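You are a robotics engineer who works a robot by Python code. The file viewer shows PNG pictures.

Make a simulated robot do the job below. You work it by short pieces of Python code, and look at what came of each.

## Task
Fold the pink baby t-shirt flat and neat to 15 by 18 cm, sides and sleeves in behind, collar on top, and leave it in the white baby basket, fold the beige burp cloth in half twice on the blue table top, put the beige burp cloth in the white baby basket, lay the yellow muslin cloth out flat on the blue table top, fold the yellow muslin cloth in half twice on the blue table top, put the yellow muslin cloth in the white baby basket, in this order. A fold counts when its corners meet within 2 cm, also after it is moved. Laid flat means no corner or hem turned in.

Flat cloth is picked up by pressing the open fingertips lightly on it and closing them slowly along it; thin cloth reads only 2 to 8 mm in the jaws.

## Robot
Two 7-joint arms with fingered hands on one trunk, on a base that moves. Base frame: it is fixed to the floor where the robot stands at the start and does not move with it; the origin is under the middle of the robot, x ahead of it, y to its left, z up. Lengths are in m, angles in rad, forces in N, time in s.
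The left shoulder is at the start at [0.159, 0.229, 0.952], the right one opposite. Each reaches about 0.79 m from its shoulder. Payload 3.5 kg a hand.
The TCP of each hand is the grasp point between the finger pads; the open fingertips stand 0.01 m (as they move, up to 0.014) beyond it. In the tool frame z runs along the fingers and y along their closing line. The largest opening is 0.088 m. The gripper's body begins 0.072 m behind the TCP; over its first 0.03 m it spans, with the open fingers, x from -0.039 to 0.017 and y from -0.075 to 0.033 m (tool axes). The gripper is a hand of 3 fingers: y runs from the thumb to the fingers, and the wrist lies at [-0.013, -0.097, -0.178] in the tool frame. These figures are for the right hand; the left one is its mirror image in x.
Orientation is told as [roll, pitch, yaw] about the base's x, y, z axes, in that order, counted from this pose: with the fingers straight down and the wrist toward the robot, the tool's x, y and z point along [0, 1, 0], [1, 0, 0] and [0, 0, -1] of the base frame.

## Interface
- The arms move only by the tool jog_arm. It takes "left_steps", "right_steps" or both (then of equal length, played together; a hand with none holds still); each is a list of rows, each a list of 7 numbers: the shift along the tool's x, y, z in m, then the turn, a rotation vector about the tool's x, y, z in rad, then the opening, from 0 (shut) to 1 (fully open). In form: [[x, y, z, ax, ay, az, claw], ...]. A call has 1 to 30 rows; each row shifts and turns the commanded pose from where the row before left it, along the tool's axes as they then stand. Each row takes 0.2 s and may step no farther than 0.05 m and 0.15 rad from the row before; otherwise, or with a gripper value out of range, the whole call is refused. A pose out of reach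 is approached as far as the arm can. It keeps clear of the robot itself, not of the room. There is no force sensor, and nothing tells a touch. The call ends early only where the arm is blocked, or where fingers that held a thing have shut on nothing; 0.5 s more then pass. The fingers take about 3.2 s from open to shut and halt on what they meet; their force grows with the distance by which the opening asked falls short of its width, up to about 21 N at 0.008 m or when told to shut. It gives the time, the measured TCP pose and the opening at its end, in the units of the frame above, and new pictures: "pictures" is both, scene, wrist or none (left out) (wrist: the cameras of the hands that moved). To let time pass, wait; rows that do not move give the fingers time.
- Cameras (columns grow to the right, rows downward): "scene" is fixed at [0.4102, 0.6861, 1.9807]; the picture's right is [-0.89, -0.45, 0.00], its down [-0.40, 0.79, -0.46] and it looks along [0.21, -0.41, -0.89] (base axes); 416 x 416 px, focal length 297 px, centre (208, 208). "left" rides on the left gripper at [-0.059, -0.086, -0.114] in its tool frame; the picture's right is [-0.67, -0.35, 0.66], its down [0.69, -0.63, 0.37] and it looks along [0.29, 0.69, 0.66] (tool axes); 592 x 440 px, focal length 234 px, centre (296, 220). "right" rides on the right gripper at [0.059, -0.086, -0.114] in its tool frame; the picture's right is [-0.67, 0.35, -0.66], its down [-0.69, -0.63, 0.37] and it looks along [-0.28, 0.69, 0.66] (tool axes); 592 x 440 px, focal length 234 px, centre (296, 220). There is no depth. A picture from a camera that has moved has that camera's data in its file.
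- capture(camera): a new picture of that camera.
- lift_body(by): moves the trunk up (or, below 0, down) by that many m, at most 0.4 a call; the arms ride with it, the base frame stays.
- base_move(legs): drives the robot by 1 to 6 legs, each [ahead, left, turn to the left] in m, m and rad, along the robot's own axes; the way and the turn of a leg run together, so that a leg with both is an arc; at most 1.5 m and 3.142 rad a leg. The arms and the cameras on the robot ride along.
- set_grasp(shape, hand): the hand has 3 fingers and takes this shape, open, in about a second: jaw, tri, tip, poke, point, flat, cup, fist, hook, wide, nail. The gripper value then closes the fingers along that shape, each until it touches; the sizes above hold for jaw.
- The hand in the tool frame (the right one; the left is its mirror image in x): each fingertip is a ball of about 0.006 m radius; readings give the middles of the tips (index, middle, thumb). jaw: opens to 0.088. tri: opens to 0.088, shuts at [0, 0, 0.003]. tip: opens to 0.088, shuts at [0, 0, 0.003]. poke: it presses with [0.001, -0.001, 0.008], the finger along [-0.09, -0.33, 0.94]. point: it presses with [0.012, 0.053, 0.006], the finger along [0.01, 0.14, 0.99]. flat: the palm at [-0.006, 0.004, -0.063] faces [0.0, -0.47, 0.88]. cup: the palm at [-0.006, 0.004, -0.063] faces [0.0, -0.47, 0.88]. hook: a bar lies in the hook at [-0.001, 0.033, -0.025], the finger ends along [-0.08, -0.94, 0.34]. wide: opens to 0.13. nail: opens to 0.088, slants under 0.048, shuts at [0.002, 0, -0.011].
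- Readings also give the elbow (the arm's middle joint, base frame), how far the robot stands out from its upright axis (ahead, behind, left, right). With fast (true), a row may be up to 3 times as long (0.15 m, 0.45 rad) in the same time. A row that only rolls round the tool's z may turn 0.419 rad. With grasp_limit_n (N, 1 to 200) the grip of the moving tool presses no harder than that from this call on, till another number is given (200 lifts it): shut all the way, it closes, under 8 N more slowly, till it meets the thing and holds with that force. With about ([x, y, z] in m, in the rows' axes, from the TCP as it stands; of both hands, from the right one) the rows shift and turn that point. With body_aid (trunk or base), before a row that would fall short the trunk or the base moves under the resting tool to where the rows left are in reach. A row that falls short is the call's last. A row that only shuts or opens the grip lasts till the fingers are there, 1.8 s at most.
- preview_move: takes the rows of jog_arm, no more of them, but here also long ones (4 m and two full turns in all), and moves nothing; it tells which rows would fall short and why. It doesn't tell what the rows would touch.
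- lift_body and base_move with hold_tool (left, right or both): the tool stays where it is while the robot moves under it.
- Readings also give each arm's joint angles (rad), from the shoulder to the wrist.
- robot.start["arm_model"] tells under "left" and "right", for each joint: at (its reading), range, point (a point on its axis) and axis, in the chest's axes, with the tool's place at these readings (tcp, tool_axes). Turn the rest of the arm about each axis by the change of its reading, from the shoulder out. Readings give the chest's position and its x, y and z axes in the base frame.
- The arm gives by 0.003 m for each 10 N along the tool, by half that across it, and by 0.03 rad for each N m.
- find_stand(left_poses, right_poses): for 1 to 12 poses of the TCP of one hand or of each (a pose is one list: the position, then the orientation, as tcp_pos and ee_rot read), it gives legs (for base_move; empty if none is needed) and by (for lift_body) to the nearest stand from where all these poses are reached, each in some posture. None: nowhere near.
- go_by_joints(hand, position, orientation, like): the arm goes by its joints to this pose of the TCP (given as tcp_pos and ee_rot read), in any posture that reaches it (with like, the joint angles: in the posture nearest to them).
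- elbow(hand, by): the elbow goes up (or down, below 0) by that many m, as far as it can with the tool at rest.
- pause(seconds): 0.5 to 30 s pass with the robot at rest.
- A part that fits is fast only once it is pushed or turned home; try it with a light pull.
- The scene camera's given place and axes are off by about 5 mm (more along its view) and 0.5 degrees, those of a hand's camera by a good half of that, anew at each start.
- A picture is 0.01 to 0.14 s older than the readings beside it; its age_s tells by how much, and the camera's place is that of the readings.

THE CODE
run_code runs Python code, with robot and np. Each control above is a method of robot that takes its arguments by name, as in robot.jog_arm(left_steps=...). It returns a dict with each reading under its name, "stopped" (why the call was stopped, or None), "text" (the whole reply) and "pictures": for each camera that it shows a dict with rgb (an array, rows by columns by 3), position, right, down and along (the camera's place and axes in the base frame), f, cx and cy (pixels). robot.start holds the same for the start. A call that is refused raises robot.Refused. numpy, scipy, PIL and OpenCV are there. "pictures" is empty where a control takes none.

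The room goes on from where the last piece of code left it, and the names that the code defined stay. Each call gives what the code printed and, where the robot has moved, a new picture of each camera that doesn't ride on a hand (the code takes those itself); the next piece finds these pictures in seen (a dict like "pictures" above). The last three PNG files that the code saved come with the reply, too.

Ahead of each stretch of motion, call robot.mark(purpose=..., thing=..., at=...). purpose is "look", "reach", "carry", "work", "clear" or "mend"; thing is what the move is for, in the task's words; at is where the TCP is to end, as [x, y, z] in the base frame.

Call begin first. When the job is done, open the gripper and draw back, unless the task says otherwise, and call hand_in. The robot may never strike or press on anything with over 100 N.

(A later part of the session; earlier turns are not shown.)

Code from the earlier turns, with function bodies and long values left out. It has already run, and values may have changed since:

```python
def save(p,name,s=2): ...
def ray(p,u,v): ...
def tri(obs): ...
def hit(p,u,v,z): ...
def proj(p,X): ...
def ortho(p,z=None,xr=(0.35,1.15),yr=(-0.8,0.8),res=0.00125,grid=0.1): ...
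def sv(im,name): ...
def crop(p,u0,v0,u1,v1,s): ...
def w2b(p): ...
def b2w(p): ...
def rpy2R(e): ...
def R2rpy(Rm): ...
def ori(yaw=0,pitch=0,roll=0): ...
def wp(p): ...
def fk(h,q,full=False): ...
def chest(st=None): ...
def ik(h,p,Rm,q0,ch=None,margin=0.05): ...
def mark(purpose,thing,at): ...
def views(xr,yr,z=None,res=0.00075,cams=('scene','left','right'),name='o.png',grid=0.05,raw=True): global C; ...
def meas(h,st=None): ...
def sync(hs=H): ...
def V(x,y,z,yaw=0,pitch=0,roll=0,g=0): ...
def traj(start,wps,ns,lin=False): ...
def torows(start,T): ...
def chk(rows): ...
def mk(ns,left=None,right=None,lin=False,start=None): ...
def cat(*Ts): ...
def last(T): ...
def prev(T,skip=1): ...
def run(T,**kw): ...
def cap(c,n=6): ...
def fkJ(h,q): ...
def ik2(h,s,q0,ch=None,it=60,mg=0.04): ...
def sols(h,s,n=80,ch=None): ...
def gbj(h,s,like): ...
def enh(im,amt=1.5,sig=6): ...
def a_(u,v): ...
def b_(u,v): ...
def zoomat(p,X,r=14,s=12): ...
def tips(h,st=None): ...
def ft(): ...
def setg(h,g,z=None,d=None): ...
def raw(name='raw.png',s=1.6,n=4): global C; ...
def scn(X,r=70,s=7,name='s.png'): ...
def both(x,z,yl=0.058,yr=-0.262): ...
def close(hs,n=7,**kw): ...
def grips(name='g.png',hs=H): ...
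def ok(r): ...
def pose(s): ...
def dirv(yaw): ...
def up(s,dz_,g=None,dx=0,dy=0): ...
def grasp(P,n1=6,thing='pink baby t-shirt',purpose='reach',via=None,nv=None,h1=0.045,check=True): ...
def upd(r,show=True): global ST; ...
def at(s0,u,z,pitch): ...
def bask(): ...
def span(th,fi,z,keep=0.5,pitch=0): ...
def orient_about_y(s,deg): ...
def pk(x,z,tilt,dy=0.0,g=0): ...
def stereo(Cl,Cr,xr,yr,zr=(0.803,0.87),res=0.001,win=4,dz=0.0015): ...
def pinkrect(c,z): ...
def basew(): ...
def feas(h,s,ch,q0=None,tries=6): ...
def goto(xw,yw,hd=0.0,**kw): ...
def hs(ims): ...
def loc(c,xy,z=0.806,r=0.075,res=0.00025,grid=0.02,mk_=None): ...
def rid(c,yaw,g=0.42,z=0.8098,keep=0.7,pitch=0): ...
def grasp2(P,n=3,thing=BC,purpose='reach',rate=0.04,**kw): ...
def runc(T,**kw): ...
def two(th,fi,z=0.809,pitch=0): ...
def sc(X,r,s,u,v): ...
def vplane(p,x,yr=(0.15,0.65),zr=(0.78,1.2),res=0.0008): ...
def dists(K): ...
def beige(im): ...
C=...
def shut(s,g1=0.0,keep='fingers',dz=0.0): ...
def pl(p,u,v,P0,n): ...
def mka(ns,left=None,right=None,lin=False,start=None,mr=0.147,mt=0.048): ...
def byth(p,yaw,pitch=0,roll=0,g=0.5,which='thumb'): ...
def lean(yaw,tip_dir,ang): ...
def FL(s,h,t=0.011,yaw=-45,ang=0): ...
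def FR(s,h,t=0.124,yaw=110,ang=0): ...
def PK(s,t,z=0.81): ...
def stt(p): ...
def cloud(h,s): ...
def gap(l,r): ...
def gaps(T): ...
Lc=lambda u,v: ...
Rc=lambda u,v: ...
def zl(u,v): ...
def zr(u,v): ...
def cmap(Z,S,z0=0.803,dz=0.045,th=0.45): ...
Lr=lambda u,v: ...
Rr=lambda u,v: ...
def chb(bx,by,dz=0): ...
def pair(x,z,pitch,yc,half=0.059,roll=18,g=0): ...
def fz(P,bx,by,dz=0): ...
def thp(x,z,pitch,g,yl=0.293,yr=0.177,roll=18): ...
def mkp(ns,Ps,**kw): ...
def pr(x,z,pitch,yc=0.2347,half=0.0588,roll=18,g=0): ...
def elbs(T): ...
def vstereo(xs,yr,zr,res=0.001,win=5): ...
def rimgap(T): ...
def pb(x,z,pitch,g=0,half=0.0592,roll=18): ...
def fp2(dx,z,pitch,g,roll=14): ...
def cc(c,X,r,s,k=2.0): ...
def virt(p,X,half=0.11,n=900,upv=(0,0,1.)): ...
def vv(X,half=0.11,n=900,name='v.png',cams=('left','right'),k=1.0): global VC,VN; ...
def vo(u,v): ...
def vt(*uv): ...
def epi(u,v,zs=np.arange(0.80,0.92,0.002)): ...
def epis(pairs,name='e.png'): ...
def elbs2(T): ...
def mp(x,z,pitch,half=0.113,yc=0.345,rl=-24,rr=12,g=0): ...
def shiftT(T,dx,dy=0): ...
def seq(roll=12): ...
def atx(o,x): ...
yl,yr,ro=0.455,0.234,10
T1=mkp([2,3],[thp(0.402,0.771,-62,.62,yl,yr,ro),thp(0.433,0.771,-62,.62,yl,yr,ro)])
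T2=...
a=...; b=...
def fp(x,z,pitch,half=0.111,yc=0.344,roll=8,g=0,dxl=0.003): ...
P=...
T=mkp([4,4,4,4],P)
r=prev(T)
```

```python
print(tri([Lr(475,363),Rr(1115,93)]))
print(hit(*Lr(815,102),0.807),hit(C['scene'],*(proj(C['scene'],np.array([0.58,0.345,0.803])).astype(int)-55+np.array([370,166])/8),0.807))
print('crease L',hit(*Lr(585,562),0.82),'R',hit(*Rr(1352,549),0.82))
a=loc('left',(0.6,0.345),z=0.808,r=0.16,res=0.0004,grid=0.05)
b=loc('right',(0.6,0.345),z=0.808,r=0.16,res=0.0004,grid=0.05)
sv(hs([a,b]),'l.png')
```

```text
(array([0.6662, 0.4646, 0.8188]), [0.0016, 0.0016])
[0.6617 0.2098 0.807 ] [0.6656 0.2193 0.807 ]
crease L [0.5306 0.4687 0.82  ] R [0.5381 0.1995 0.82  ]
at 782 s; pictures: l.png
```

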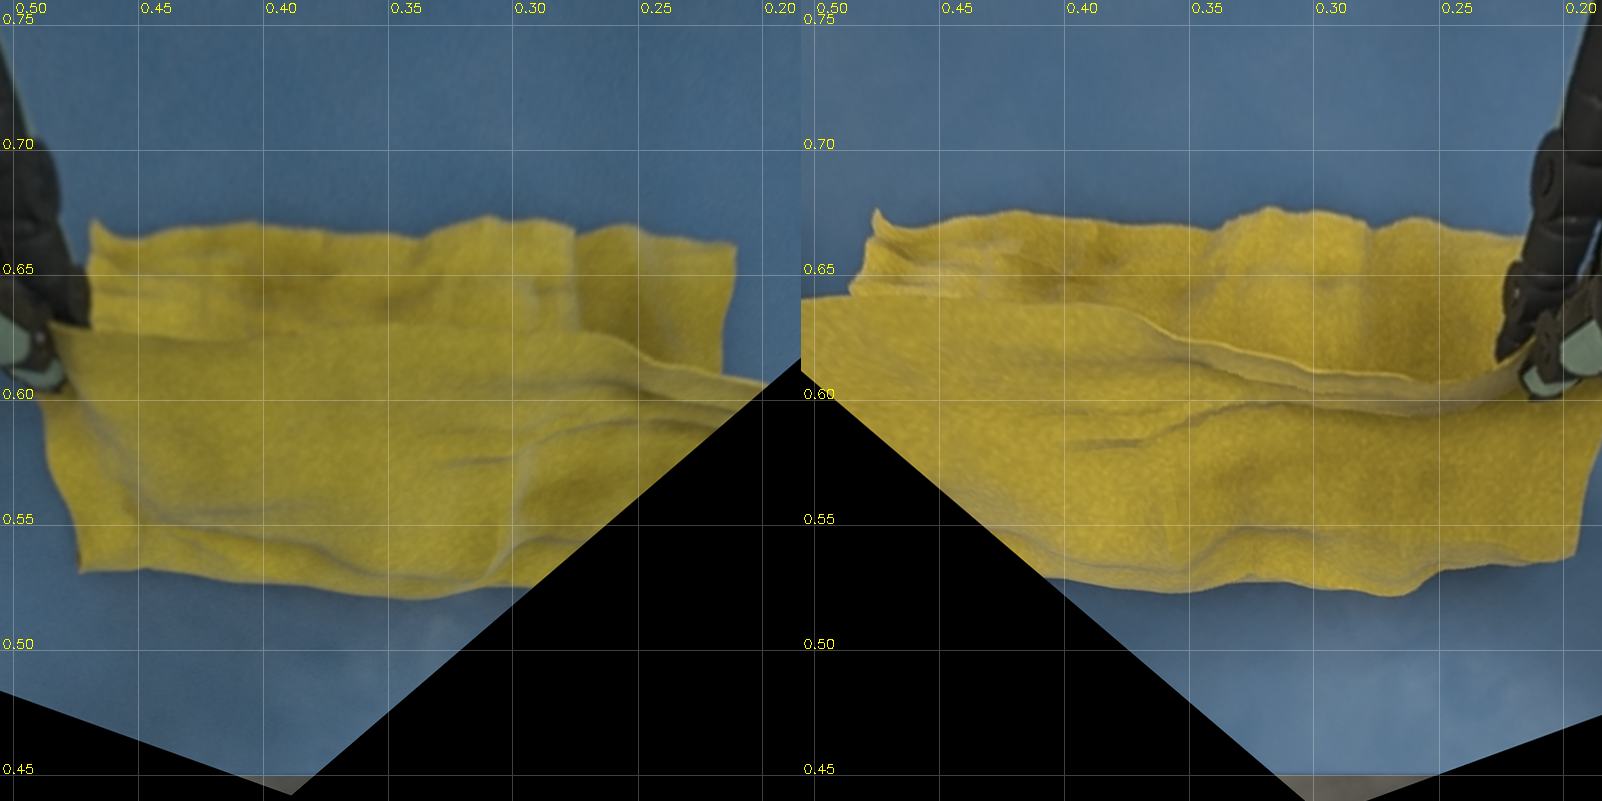

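```python
P=[fp(0.615,0.866,16,half=0.1105,yc=0.341,dxl=0.003),fp(0.641,0.836,20,half=0.110,yc=0.340,dxl=0.003)]
T=mkp([4,5],P);gaps(T);elbs2(T);r=prev(T)
if ok(r):
    mark('work','yellow muslin cloth',[0.65,0.45,0.825]);run(T);raw(n=6);ft()
    vv(np.array([0.62,0.34,0.815]),half=0.16,n=900)
    scn([0.60,0.345,0.803],r=50,s=9)
```

```text
min gap 0.099 at row 8
{'left': ([0.35, 0.6, 1.04], 0.0002, [1.73, 0.51, -1.25, 0.65, 1.9, -1.45, 0.98]), 'right': ([0.35, 0.07, 1.03], 0.0001, [1.68, 0.58, -1.16, 0.77, 1.83, -1.5, 1.05])}
left n 9 max step (np.float64(0.014), np.float64(0.041))
right n 9 max step (np.float64(0.015), np.float64(0.041))
every row is in reach
left fingertips at the last pose, as now bent (base frame): [[0.583, 0.519, 0.834], [0.579, 0.535, 0.83], [0.579, 0.528, 0.834]]
right fingertips at the last pose, as now bent (base frame): [[0.604, 0.312, 0.834], [0.603, 0.295, 0.833], [0.599, 0.306, 0.835]]
t=785.1 stopped: None
  left [0.6432 0.4498 0.8361] [-8.  19.9  0.1] w 0.0 elb [0.345 0.608 1.045] q [1.728, 0.548, -1.241, 0.731, 1.883, -1.457, 1.037]
  right [0.6383 0.2304 0.8365] [ 8.1 20.2  0.2] w 0.0 elb [0.344 0.064 1.037] q [1.677, 0.599, -1.147, 0.817, 1.827, -1.511, 1.075]
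   err left [-0.8 -0.2  0.1  0.1 -0.1 -0. ]
   err right [0.3 0.4 0.5 0.2 0.2 0.1]
   left [-0.005  -0.0001  0.0032  0.0098  0.0014  0.0051  0.0028 -0.0017  0.0025] tipz [0.8338 0.8296 0.834 ]
   right [ 0.006   0.0024  0.0033 -0.0105 -0.0015  0.0034 -0.0008 -0.0031  0.0035] tipz [0.8334 0.8325 0.8342]
at 786 s; pictures: scene, raw.png, v.png, s.png
```

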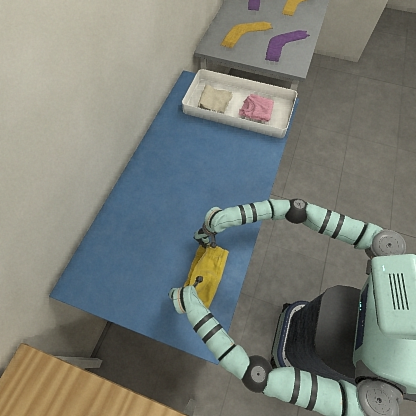

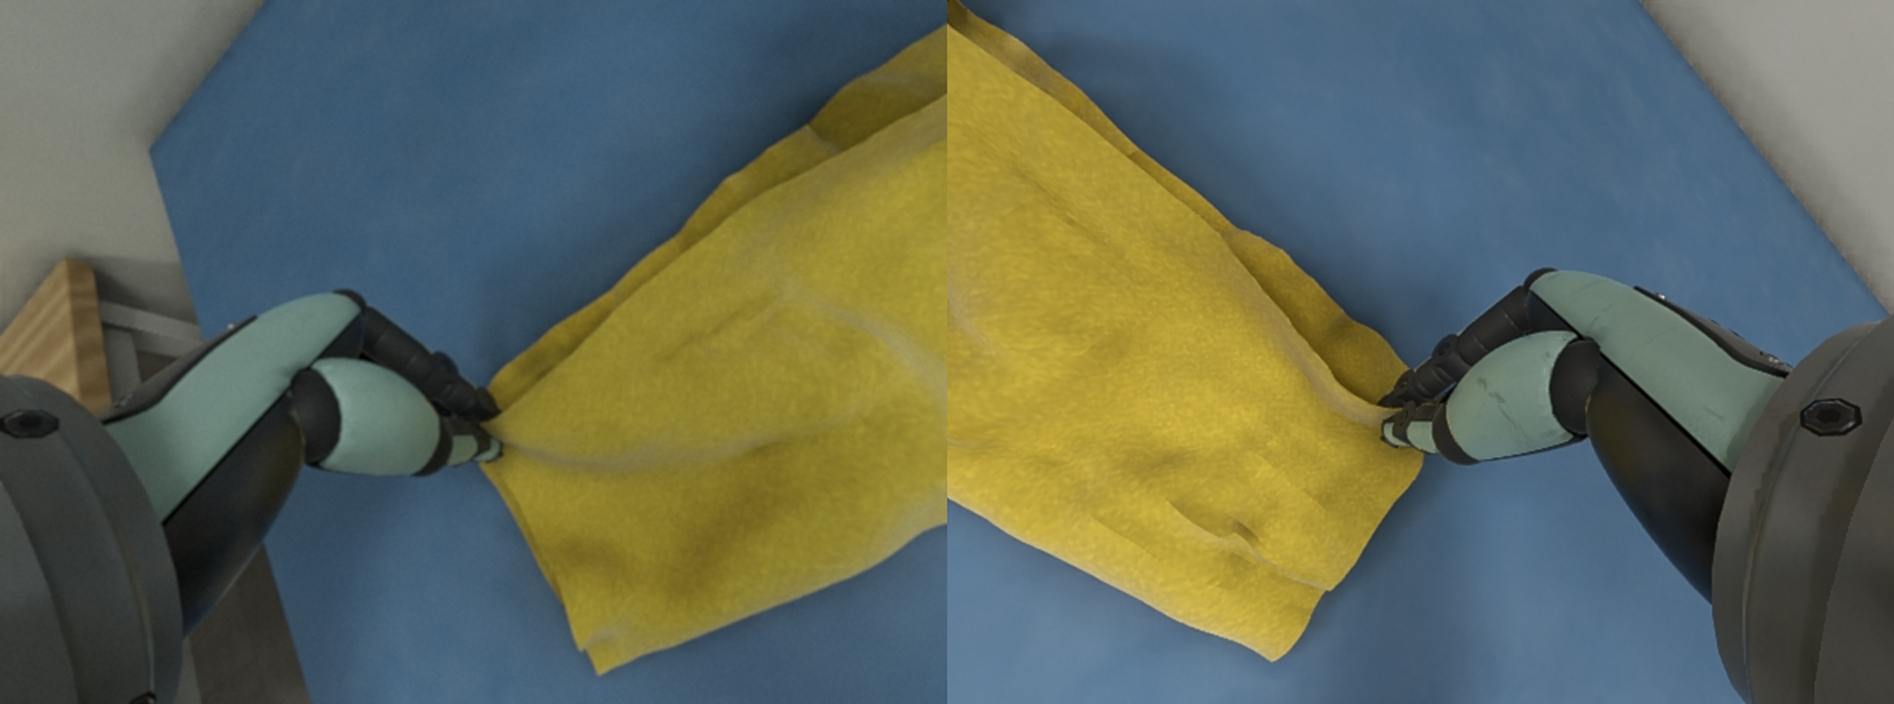

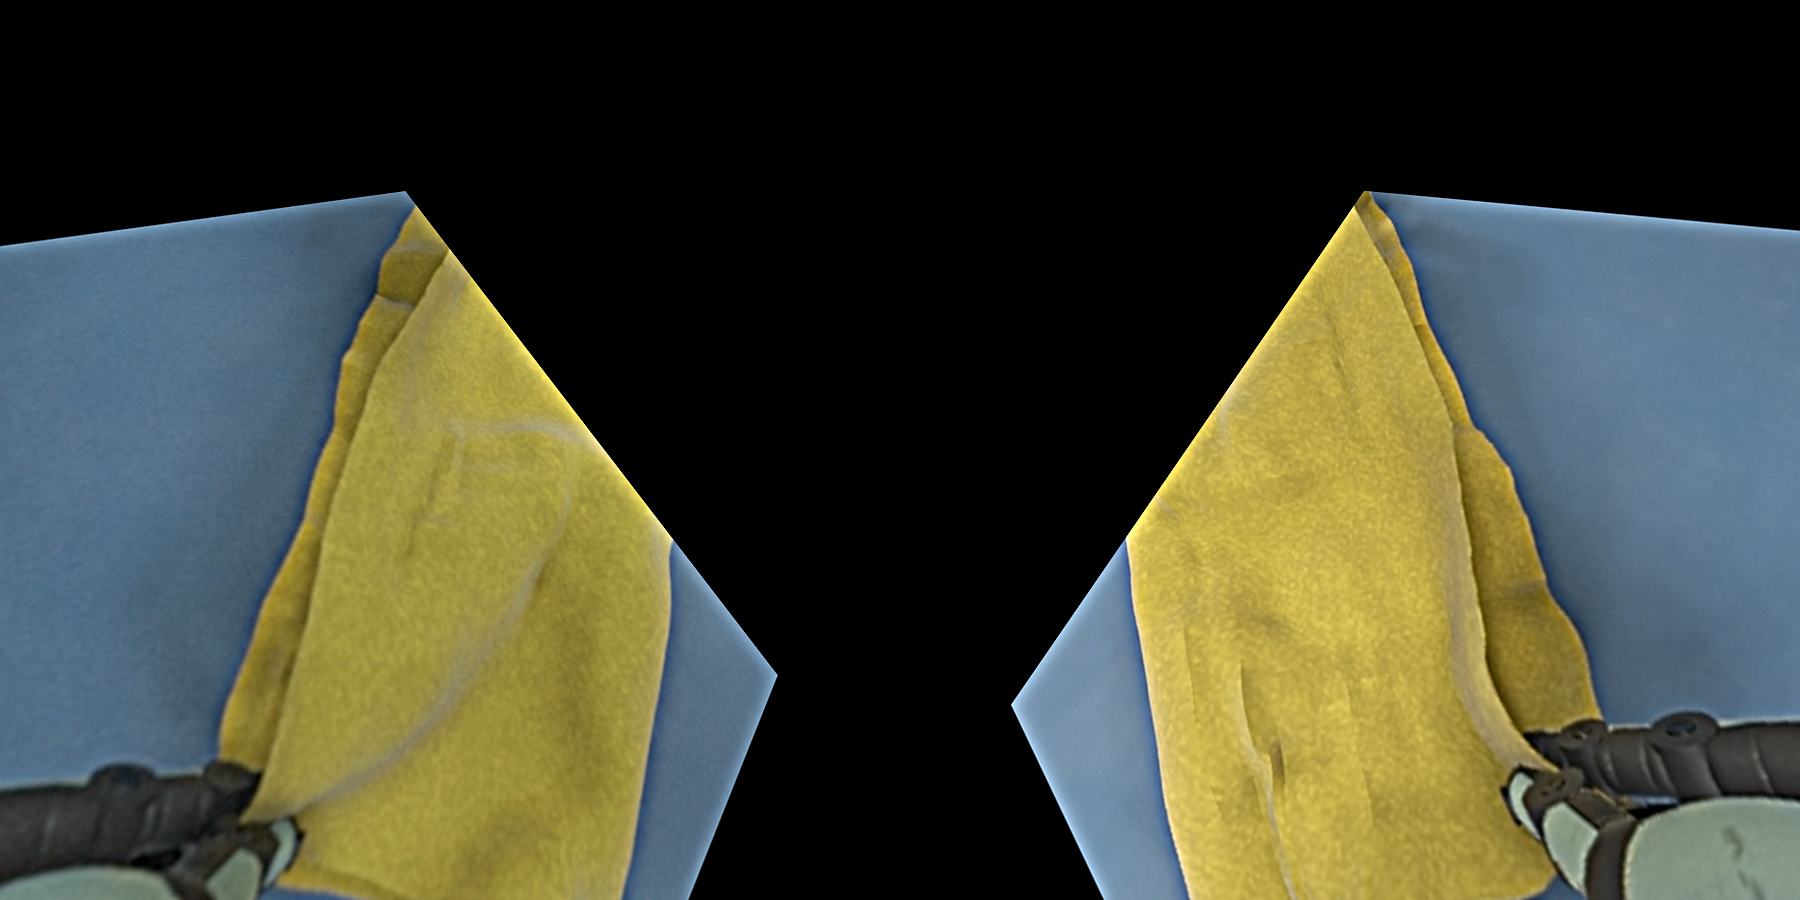

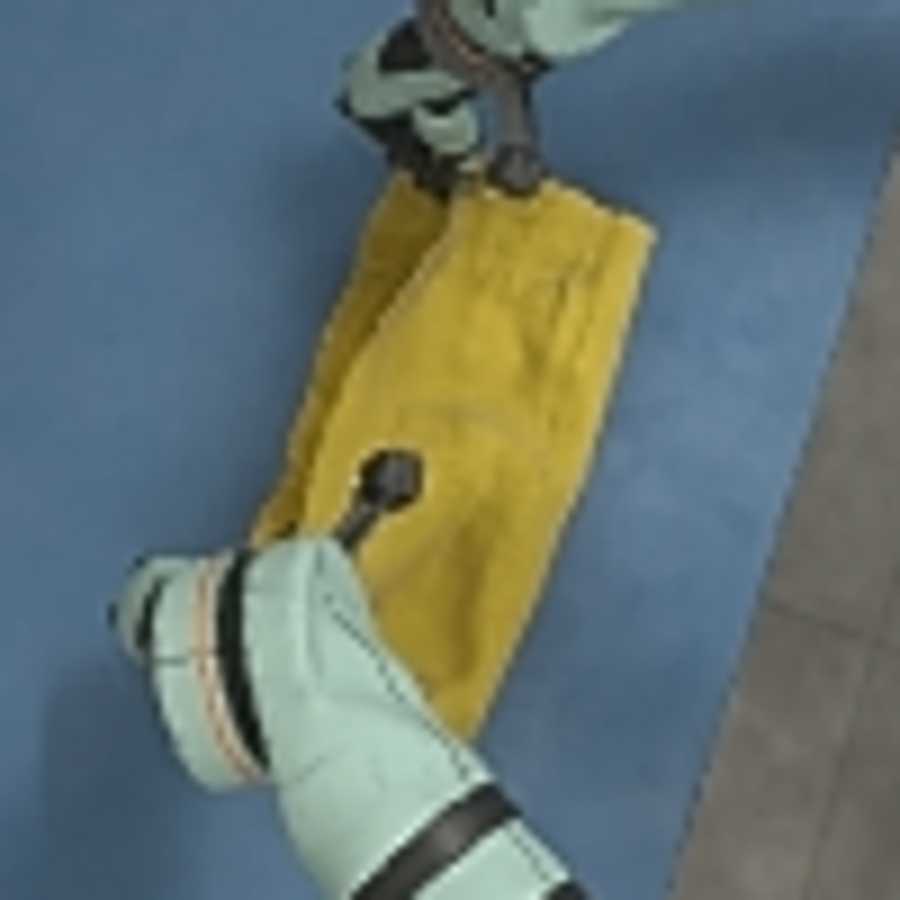

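```python
a=loc('left',(0.6,0.345),z=0.808,r=0.16,res=0.0004,grid=0.02)
b=loc('right',(0.6,0.345),z=0.808,r=0.16,res=0.0004,grid=0.02)
sv(hs([a,b]),'l.png')
a=loc('left',(0.6,0.345),z=0.835,r=0.16,res=0.0004,grid=0.02)
b=loc('right',(0.6,0.345),z=0.835,r=0.16,res=0.0004,grid=0.02)
sv(hs([a,b]),'l2.png')
```

```text
at 786 s; pictures: l.png, l2.png
```

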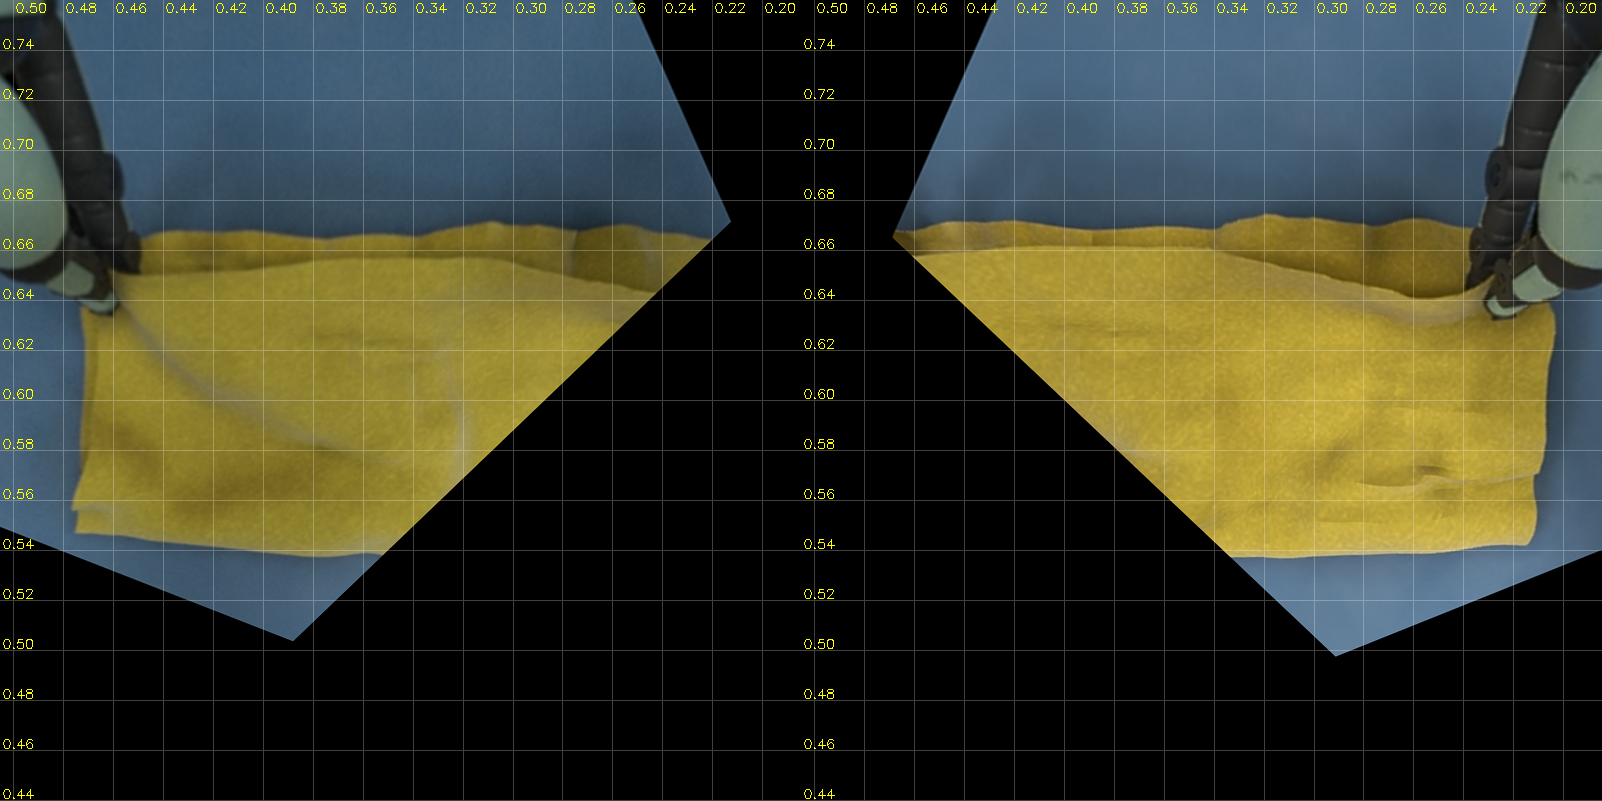

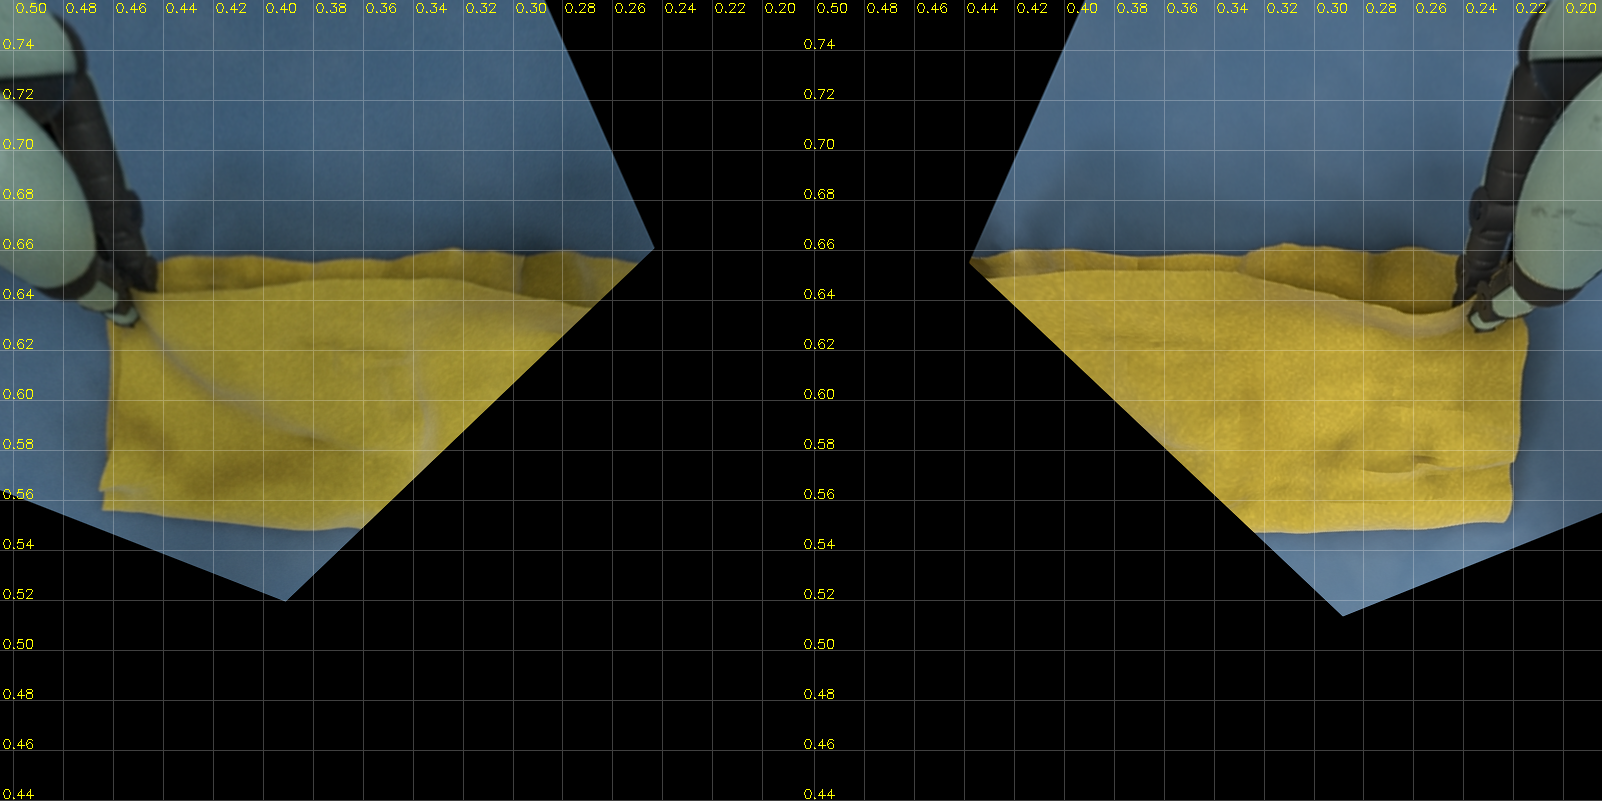

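```python
P1=dict(left=V(0.658,0.450,0.829,0,19,-8,0),right=V(0.652,0.231,0.828,0,19,8,0))
T=mkp([4],[P1]);r=prev(T)
if ok(r):
    run(T);raw(n=6);ft()
    a=loc('left',(0.6,0.345),z=0.815,r=0.16,res=0.0004,grid=0.02)
    b=loc('right',(0.6,0.345),z=0.815,r=0.16,res=0.0004,grid=0.02)
    sv(hs([a,b]),'l.png');scn([0.60,0.345,0.803],r=50,s=9)
```

```text
left n 4 max step (np.float64(0.005), np.float64(0.006))
right n 4 max step (np.float64(0.006), np.float64(0.006))
every row is in reach
left fingertips at the last pose, as now bent (base frame): [[0.596, 0.522, 0.828], [0.594, 0.536, 0.823], [0.593, 0.531, 0.827]]
right fingertips at the last pose, as now bent (base frame): [[0.618, 0.315, 0.826], [0.617, 0.298, 0.825], [0.614, 0.309, 0.827]]
t=788.4 stopped: None
  left [0.6566 0.4507 0.8294] [-7.7 19.1  0.1] w 0.0 elb [0.346 0.585 1.041] q [1.737, 0.469, -1.227, 0.567, 1.871, -1.428, 0.932]
  right [0.6516 0.2309 0.8283] [ 7.9 18.9 -0.1] w 0.0 elb [0.346 0.08  1.033] q [1.681, 0.545, -1.141, 0.707, 1.792, -1.464, 1.004]
   err left [-1.4  0.7  0.4  0.1  0.1  0.3]
   err right [-0.4 -0.1  0.3 -0.1 -0.1 -0.1]
   left [-0.005  -0.0007  0.0022  0.0098  0.0014  0.0051  0.0037 -0.0009  0.0023] tipz [0.8282 0.8229 0.8271]
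   right [ 0.006   0.0024  0.0033 -0.0105 -0.0015  0.0034 -0.0008 -0.0031  0.0035] tipz [0.8252 0.8242 0.8259]
at 789 s; pictures: scene, raw.png, l.png, s.png
```

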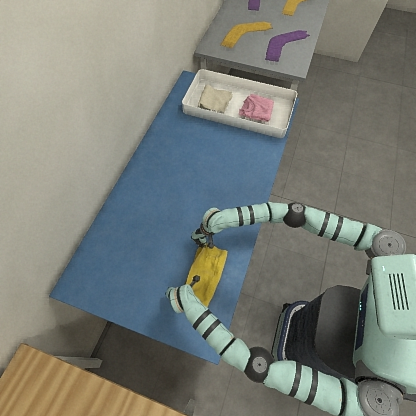

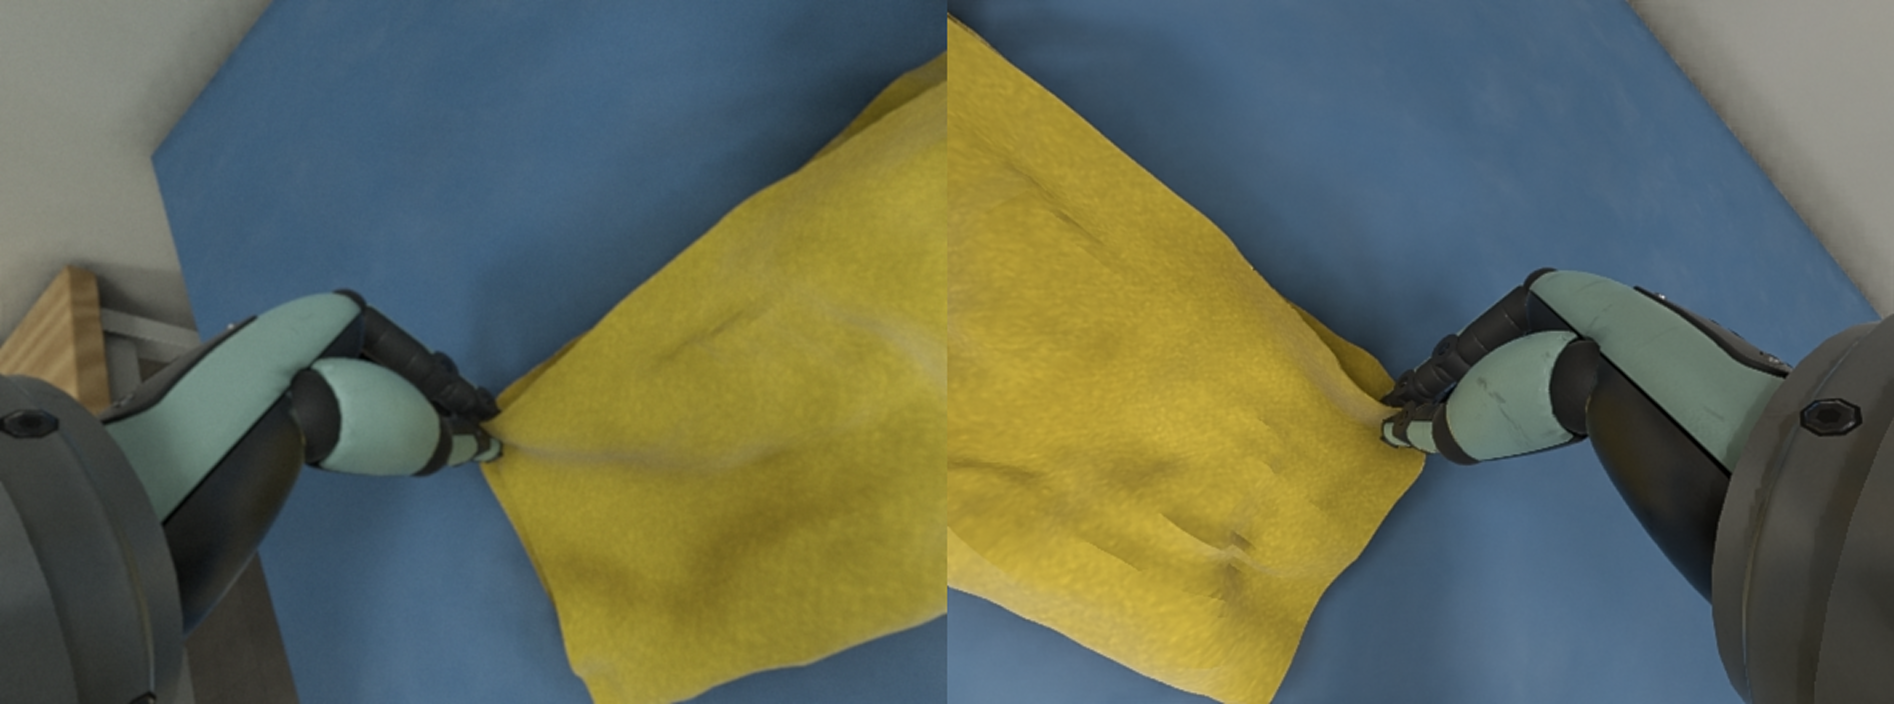

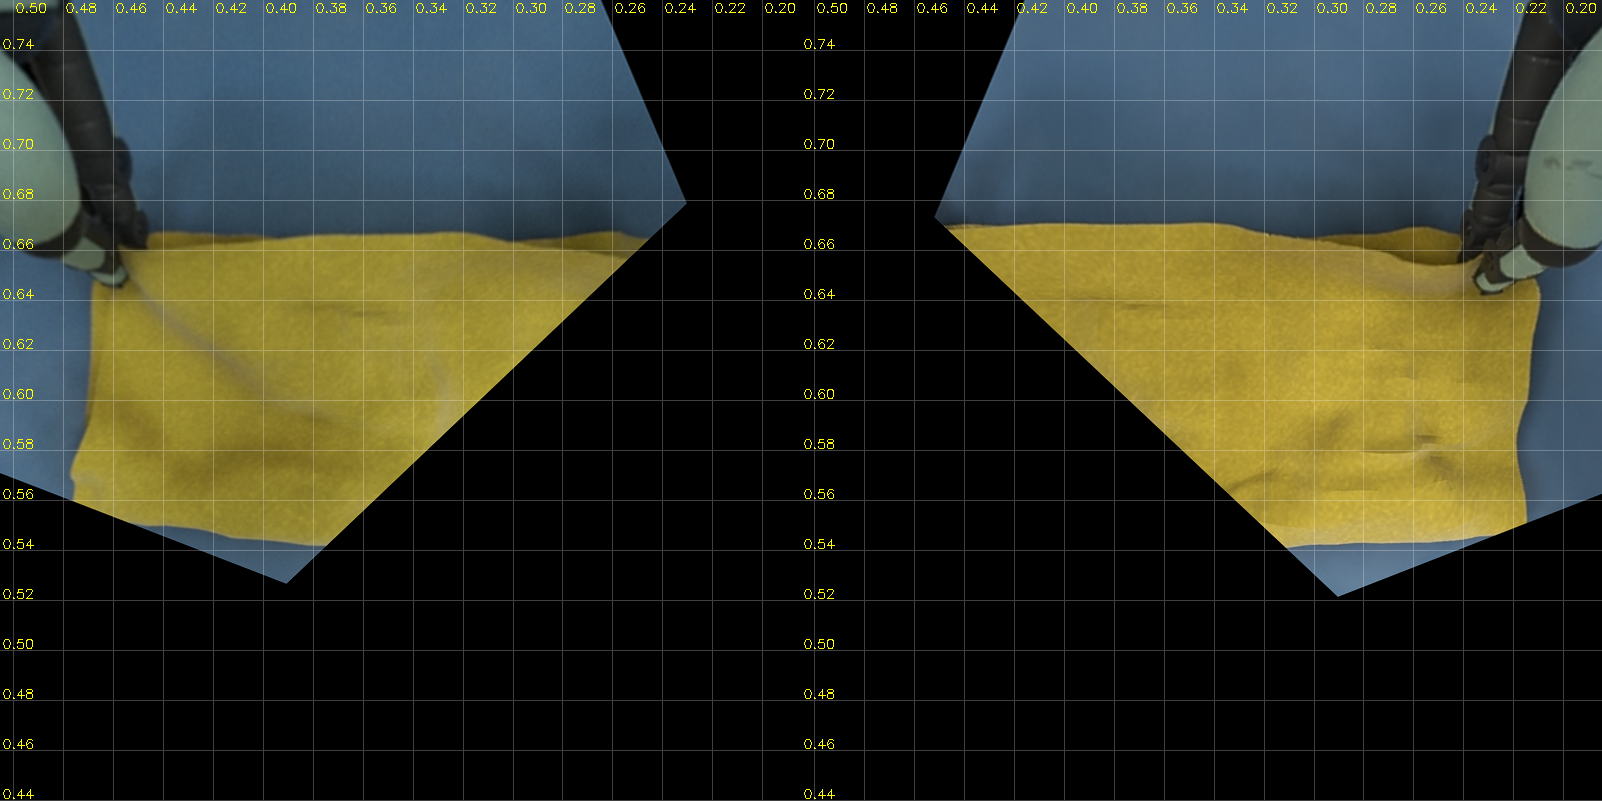

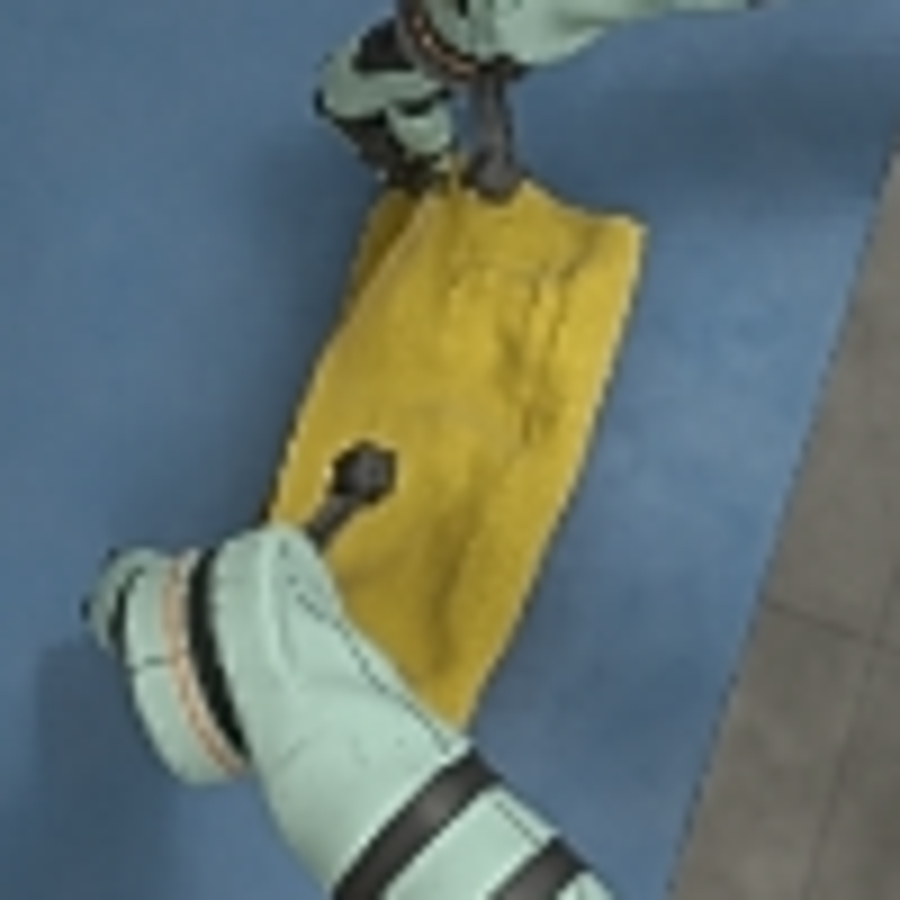

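```python
def tp2(tl,tr,z,pitch,g,roll=6): return dict(left=byth([tl[0],tl[1],z],0,pitch,-roll,g),right=byth([tr[0],tr[1],z],0,pitch,roll,g))
tl,tr=(0.651,0.450),(0.646,0.232)
P=[tp2(tl,tr,0.828,9,0.2,7),tp2(tl,tr,0.824,0,0.42,5),tp2(tl,tr,0.809,-3,0.48,4),tp2(tl,tr,0.809,-3,0.48,4)]
T=mkp([4,4,3,1],P,lin=True)
T2=mkp([2,5],[tp2(tl,tr,0.835,-4,0.48,4),dict(left=V(0.615,0.46,0.885,0,-12,-10,0.5),right=V(0.61,0.22,0.885,0,-12,10,0.5))],start=last(T))
gaps(cat(T,T2));r=prev(cat(T,T2))
if ok(r):
    mark('work','yellow muslin cloth',T['left'][-1][:3]);runc(T);ft()
    mark('clear','yellow muslin cloth',T2['left'][-1][:3]);run(T2);raw(n=6)
    a=loc('left',(0.6,0.345),z=0.812,r=0.16,res=0.0004,grid=0.02)
    b=loc('right',(0.6,0.345),z=0.812,r=0.16,res=0.0004,grid=0.02)
    sv(hs([a,b]),'l.png');scn([0.60,0.345,0.803],r=50,s=9)
```

```text
min gap 0.081 at row 13
left n 19 max step (np.float64(0.022), np.float64(0.049))
right n 19 max step (np.float64(0.022), np.float64(0.049))
every row is in reach
left fingertips at the last pose, as now bent (base frame): [[0.553, 0.527, 0.884], [0.554, 0.541, 0.879], [0.551, 0.535, 0.882]]
right fingertips at the last pose, as now bent (base frame): [[0.579, 0.299, 0.884], [0.579, 0.282, 0.881], [0.575, 0.293, 0.882]]
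t=791.7 stopped: None
  left [0.6769 0.4505 0.8132] [-3.9 -2.8 -0.2] w 0.0414 elb [0.339 0.645 1.037] q [1.684, 0.66, -1.41, 1.056, 1.353, -1.033, 1.272]
  right [0.6722 0.2313 0.8138] [ 4.  -2.7  0.1] w 0.0416 elb [0.336 0.031 1.022] q [1.609, 0.696, -1.279, 1.121, 1.292, -1.112, 1.278]
   err left [-1.   0.4  0.3 -0.2  0.2  0.1]
   err right [-0.8 -0.5  0.9  0.1  0.3  0. ]
   left [-0.0048  0.0274  0.0029  0.009   0.0268  0.0027  0.0004 -0.0271  0.0016] tipz [0.812  0.8112 0.8103]
   right [ 0.005   0.0262  0.0034 -0.0087  0.0273  0.0026 -0.0004 -0.0275  0.0032] tipz [0.812  0.8119 0.8093]
t=793.6 stopped: None
  left [0.6133 0.4601 0.8858] [ -9.9 -12.1  -0.1] w 0.043 elb [0.305 0.731 1.074] q [1.695, 0.988, -1.375, 1.655, 1.133, -1.103, 1.681]
  right [0.6087 0.2198 0.8857] [ 10.1 -12.   -0.1] w 0.043 elb [ 0.301 -0.053  1.052] q [1.581, 1.012, -1.227, 1.695, 1.129, -1.175, 1.637]
   err left [-1.7  0.1  0.8 -0.1 -0.1  0.1]
   err right [-1.3 -0.2  0.7 -0.1  0.   0.1]
at 794 s; pictures: scene, raw.png, l.png, s.png
```

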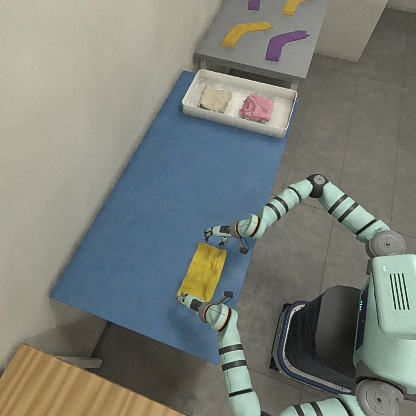

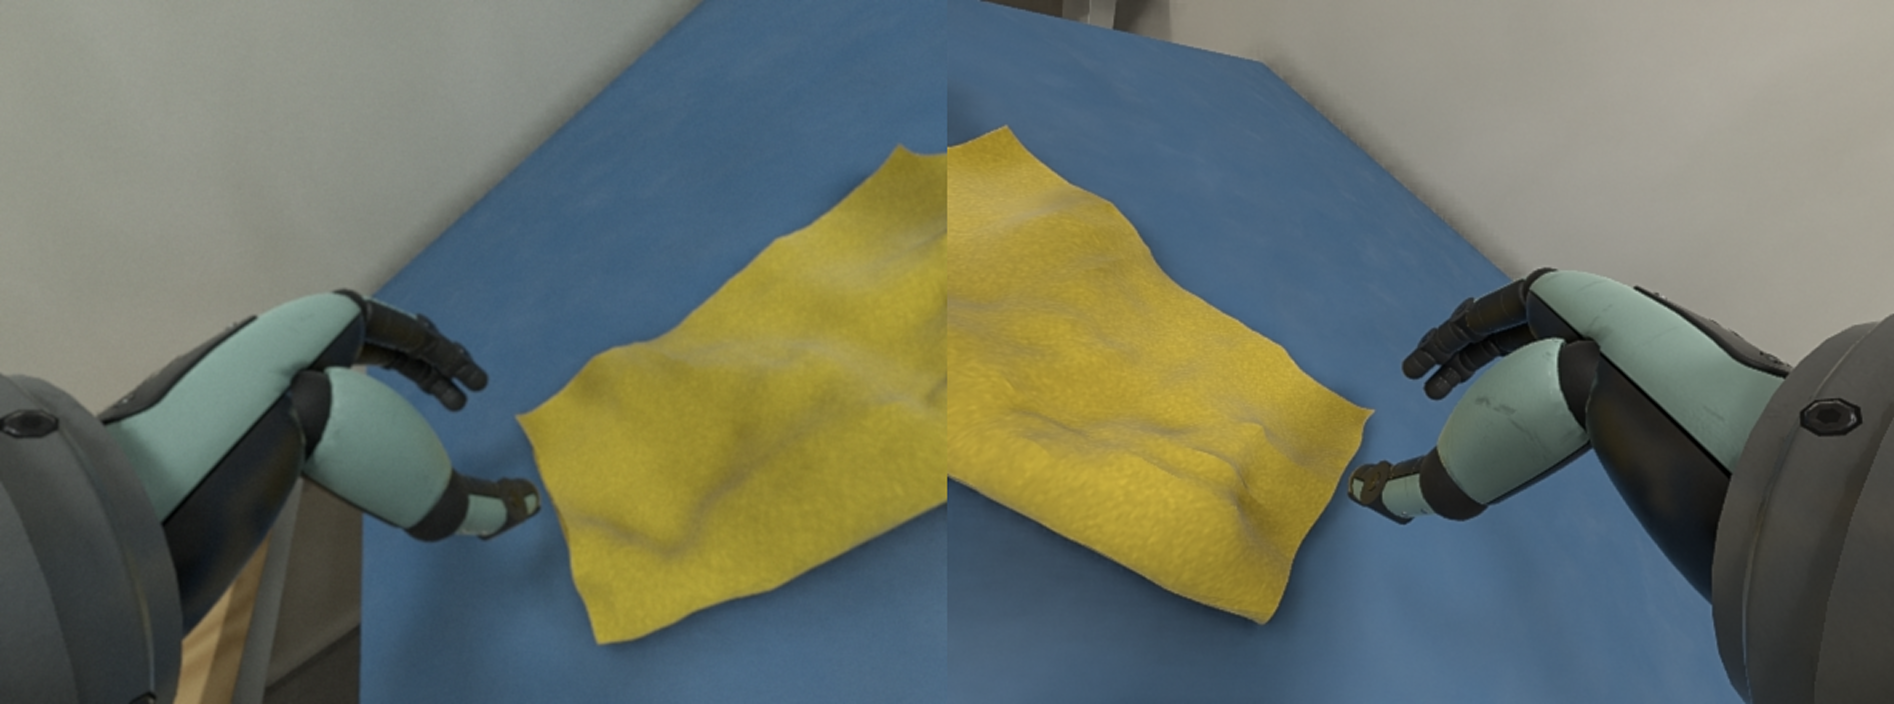

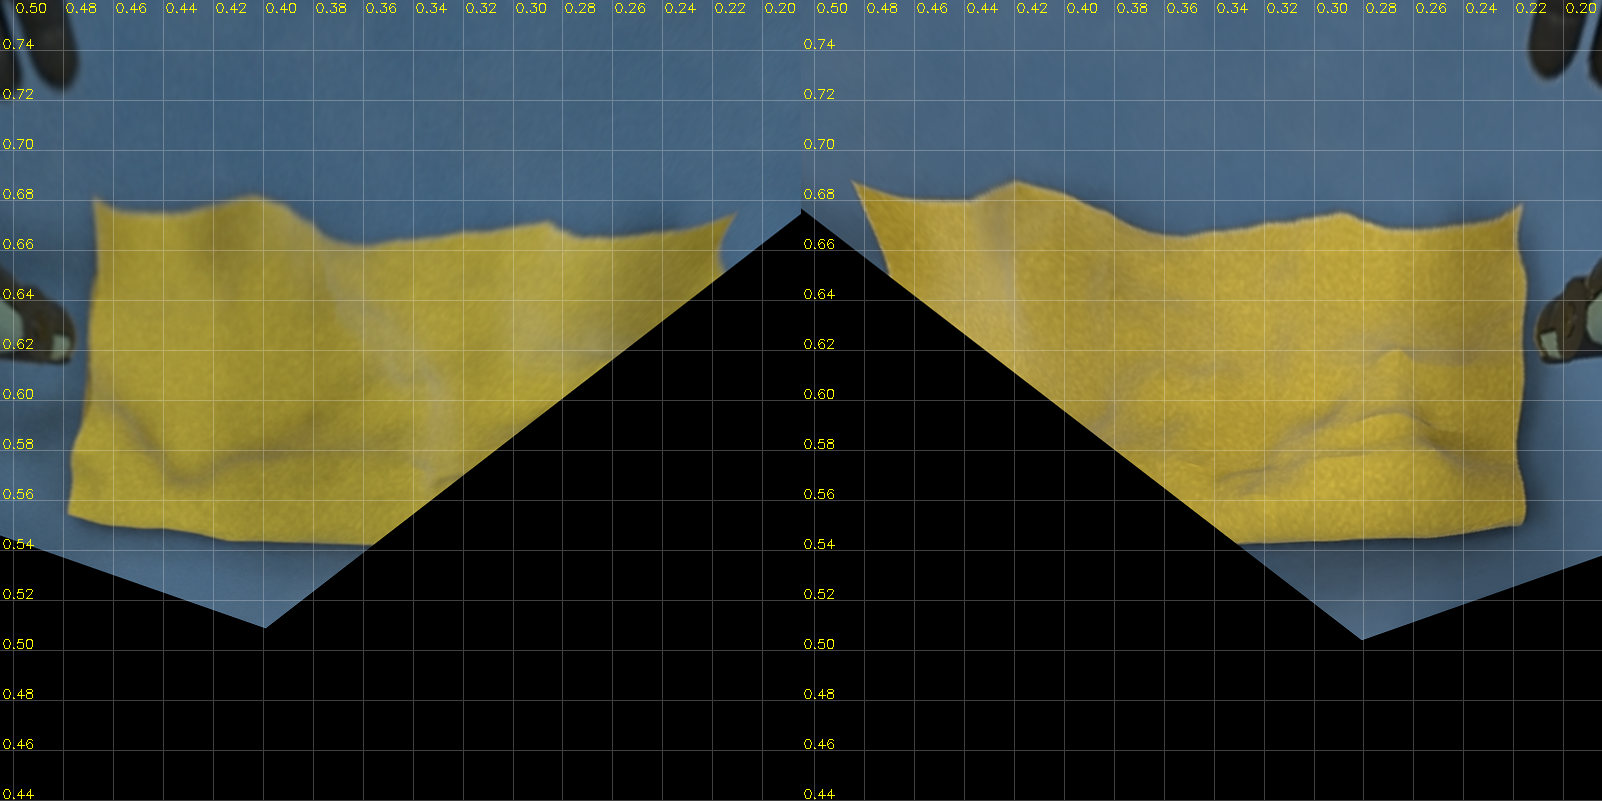

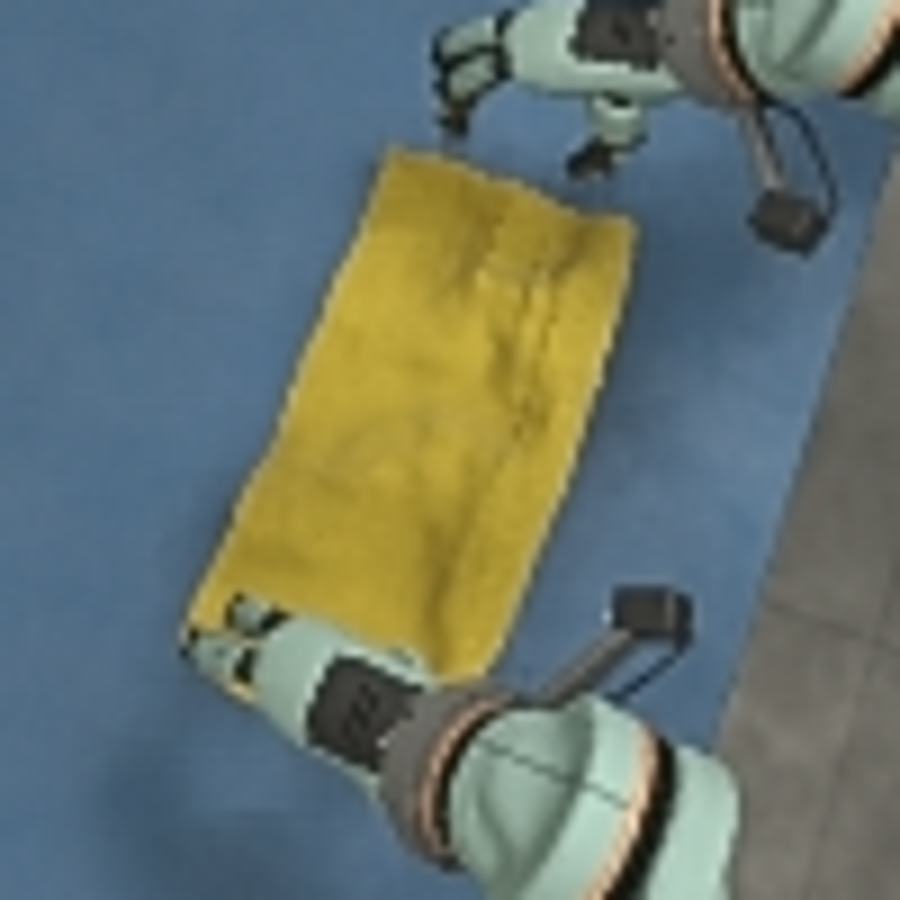

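```python
print('TL',tri([Lr(516,417),Rr(1007,125)]))
print('TR',tri([Lr(901,144),Rr(1374,409)]))
print('crease',hit(*Lr(598,643),0.812),hit(*Rr(1266,624),0.812))
for uv in [(700,610),(780,588),(900,527)]: print(hit(*Lr(*uv),0.81))
for uv in [(1000,505),(1100,555),(1200,600)]: print(hit(*Rr(*uv),0.81))
```

```text
TL (array([0.6689, 0.4641, 0.8263]), [0.0025, 0.0025])
TR (array([0.6676, 0.2199, 0.8208]), [0.0017, 0.0017])
crease [0.5549 0.4778 0.812 ] [0.5508 0.2162 0.812 ]
[0.5489 0.4378 0.81  ]
[0.5437 0.4112 0.81  ]
[0.5425 0.3704 0.81  ]
[0.5432 0.3141 0.81  ]
[0.5447 0.2797 0.81  ]
[0.5477 0.2423 0.81  ]
at 794 s; pictures: none, as the robot has not moved
```

```python
y0=78
c0=V(0.606,0.343,0.811,y0,-1,0,0.9)
c1=V(0.590,0.344,0.811,y0-90,-1,0,0.9)
c2=V(0.543,0.345,0.811,y0-90,-1,0,0.9)
Lw=V(0.47,0.55,0.89,0,-30,-24,0.55)
Ta=mka([8,3],left=[Lw,Lw],right=[up(c0,0.035),c0])
Tb=mka([1,16,5],left=[Lw,Lw,Lw],right=[c0,c1,c2],start=last(Ta),lin=True)
T=cat(Ta,Tb);gaps(T);elbs2(T);r=prev(T)
for ro in (20,24,28):
    for sp in (0.086,0.094):
        yl,yr=0.345+sp/2,0.345-sp/2
        Ps=[thp(0.39,0.778,-60,.62,yl,yr,ro),thp(0.434,0.812,-58,0,yl,yr,ro),pair(0.54,0.92,-5,0.345,sp/2,ro),pair(0.65,0.835,19,0.345,sp/2,ro)]
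        print(ro,sp,[round(gap(p['left'],p['right']),3) for p in Ps])
```

```text
min gap 0.099 at row 35
{'left': ([0.21, 0.83, 1.06], 0.0002, [1.15, 1.58, -1.15, 2.35, 0.22, -0.81, 2.23]), 'right': ([0.34, 0.11, 1.0], 0.0003, [1.86, 0.54, -1.62, 1.5, 1.44, -1.55, 2.2])}
left n 39 max step (np.float64(0.018), np.float64(0.042))
right n 39 max step (np.float64(0.016), np.float64(0.146))
every row is in reach
left fingertips at the last pose, as now bent (base frame): [[0.423, 0.601, 0.904], [0.424, 0.614, 0.899], [0.375, 0.601, 0.874]]
right fingertips at the last pose, as now bent (base frame): [[0.523, 0.411, 0.809], [0.523, 0.397, 0.809], [0.468, 0.411, 0.808]]
20 0.086 [0.019, 0.019, 0.017, 0.017]
20 0.094 [0.027, 0.027, 0.025, 0.025]
24 0.086 [0.037, 0.037, 0.035, 0.035]
24 0.094 [0.045, 0.045, 0.043, 0.043]
28 0.086 [0.055, 0.055, 0.053, 0.053]
28 0.094 [0.063, 0.063, 0.061, 0.061]
at 794 s; pictures: scene
```

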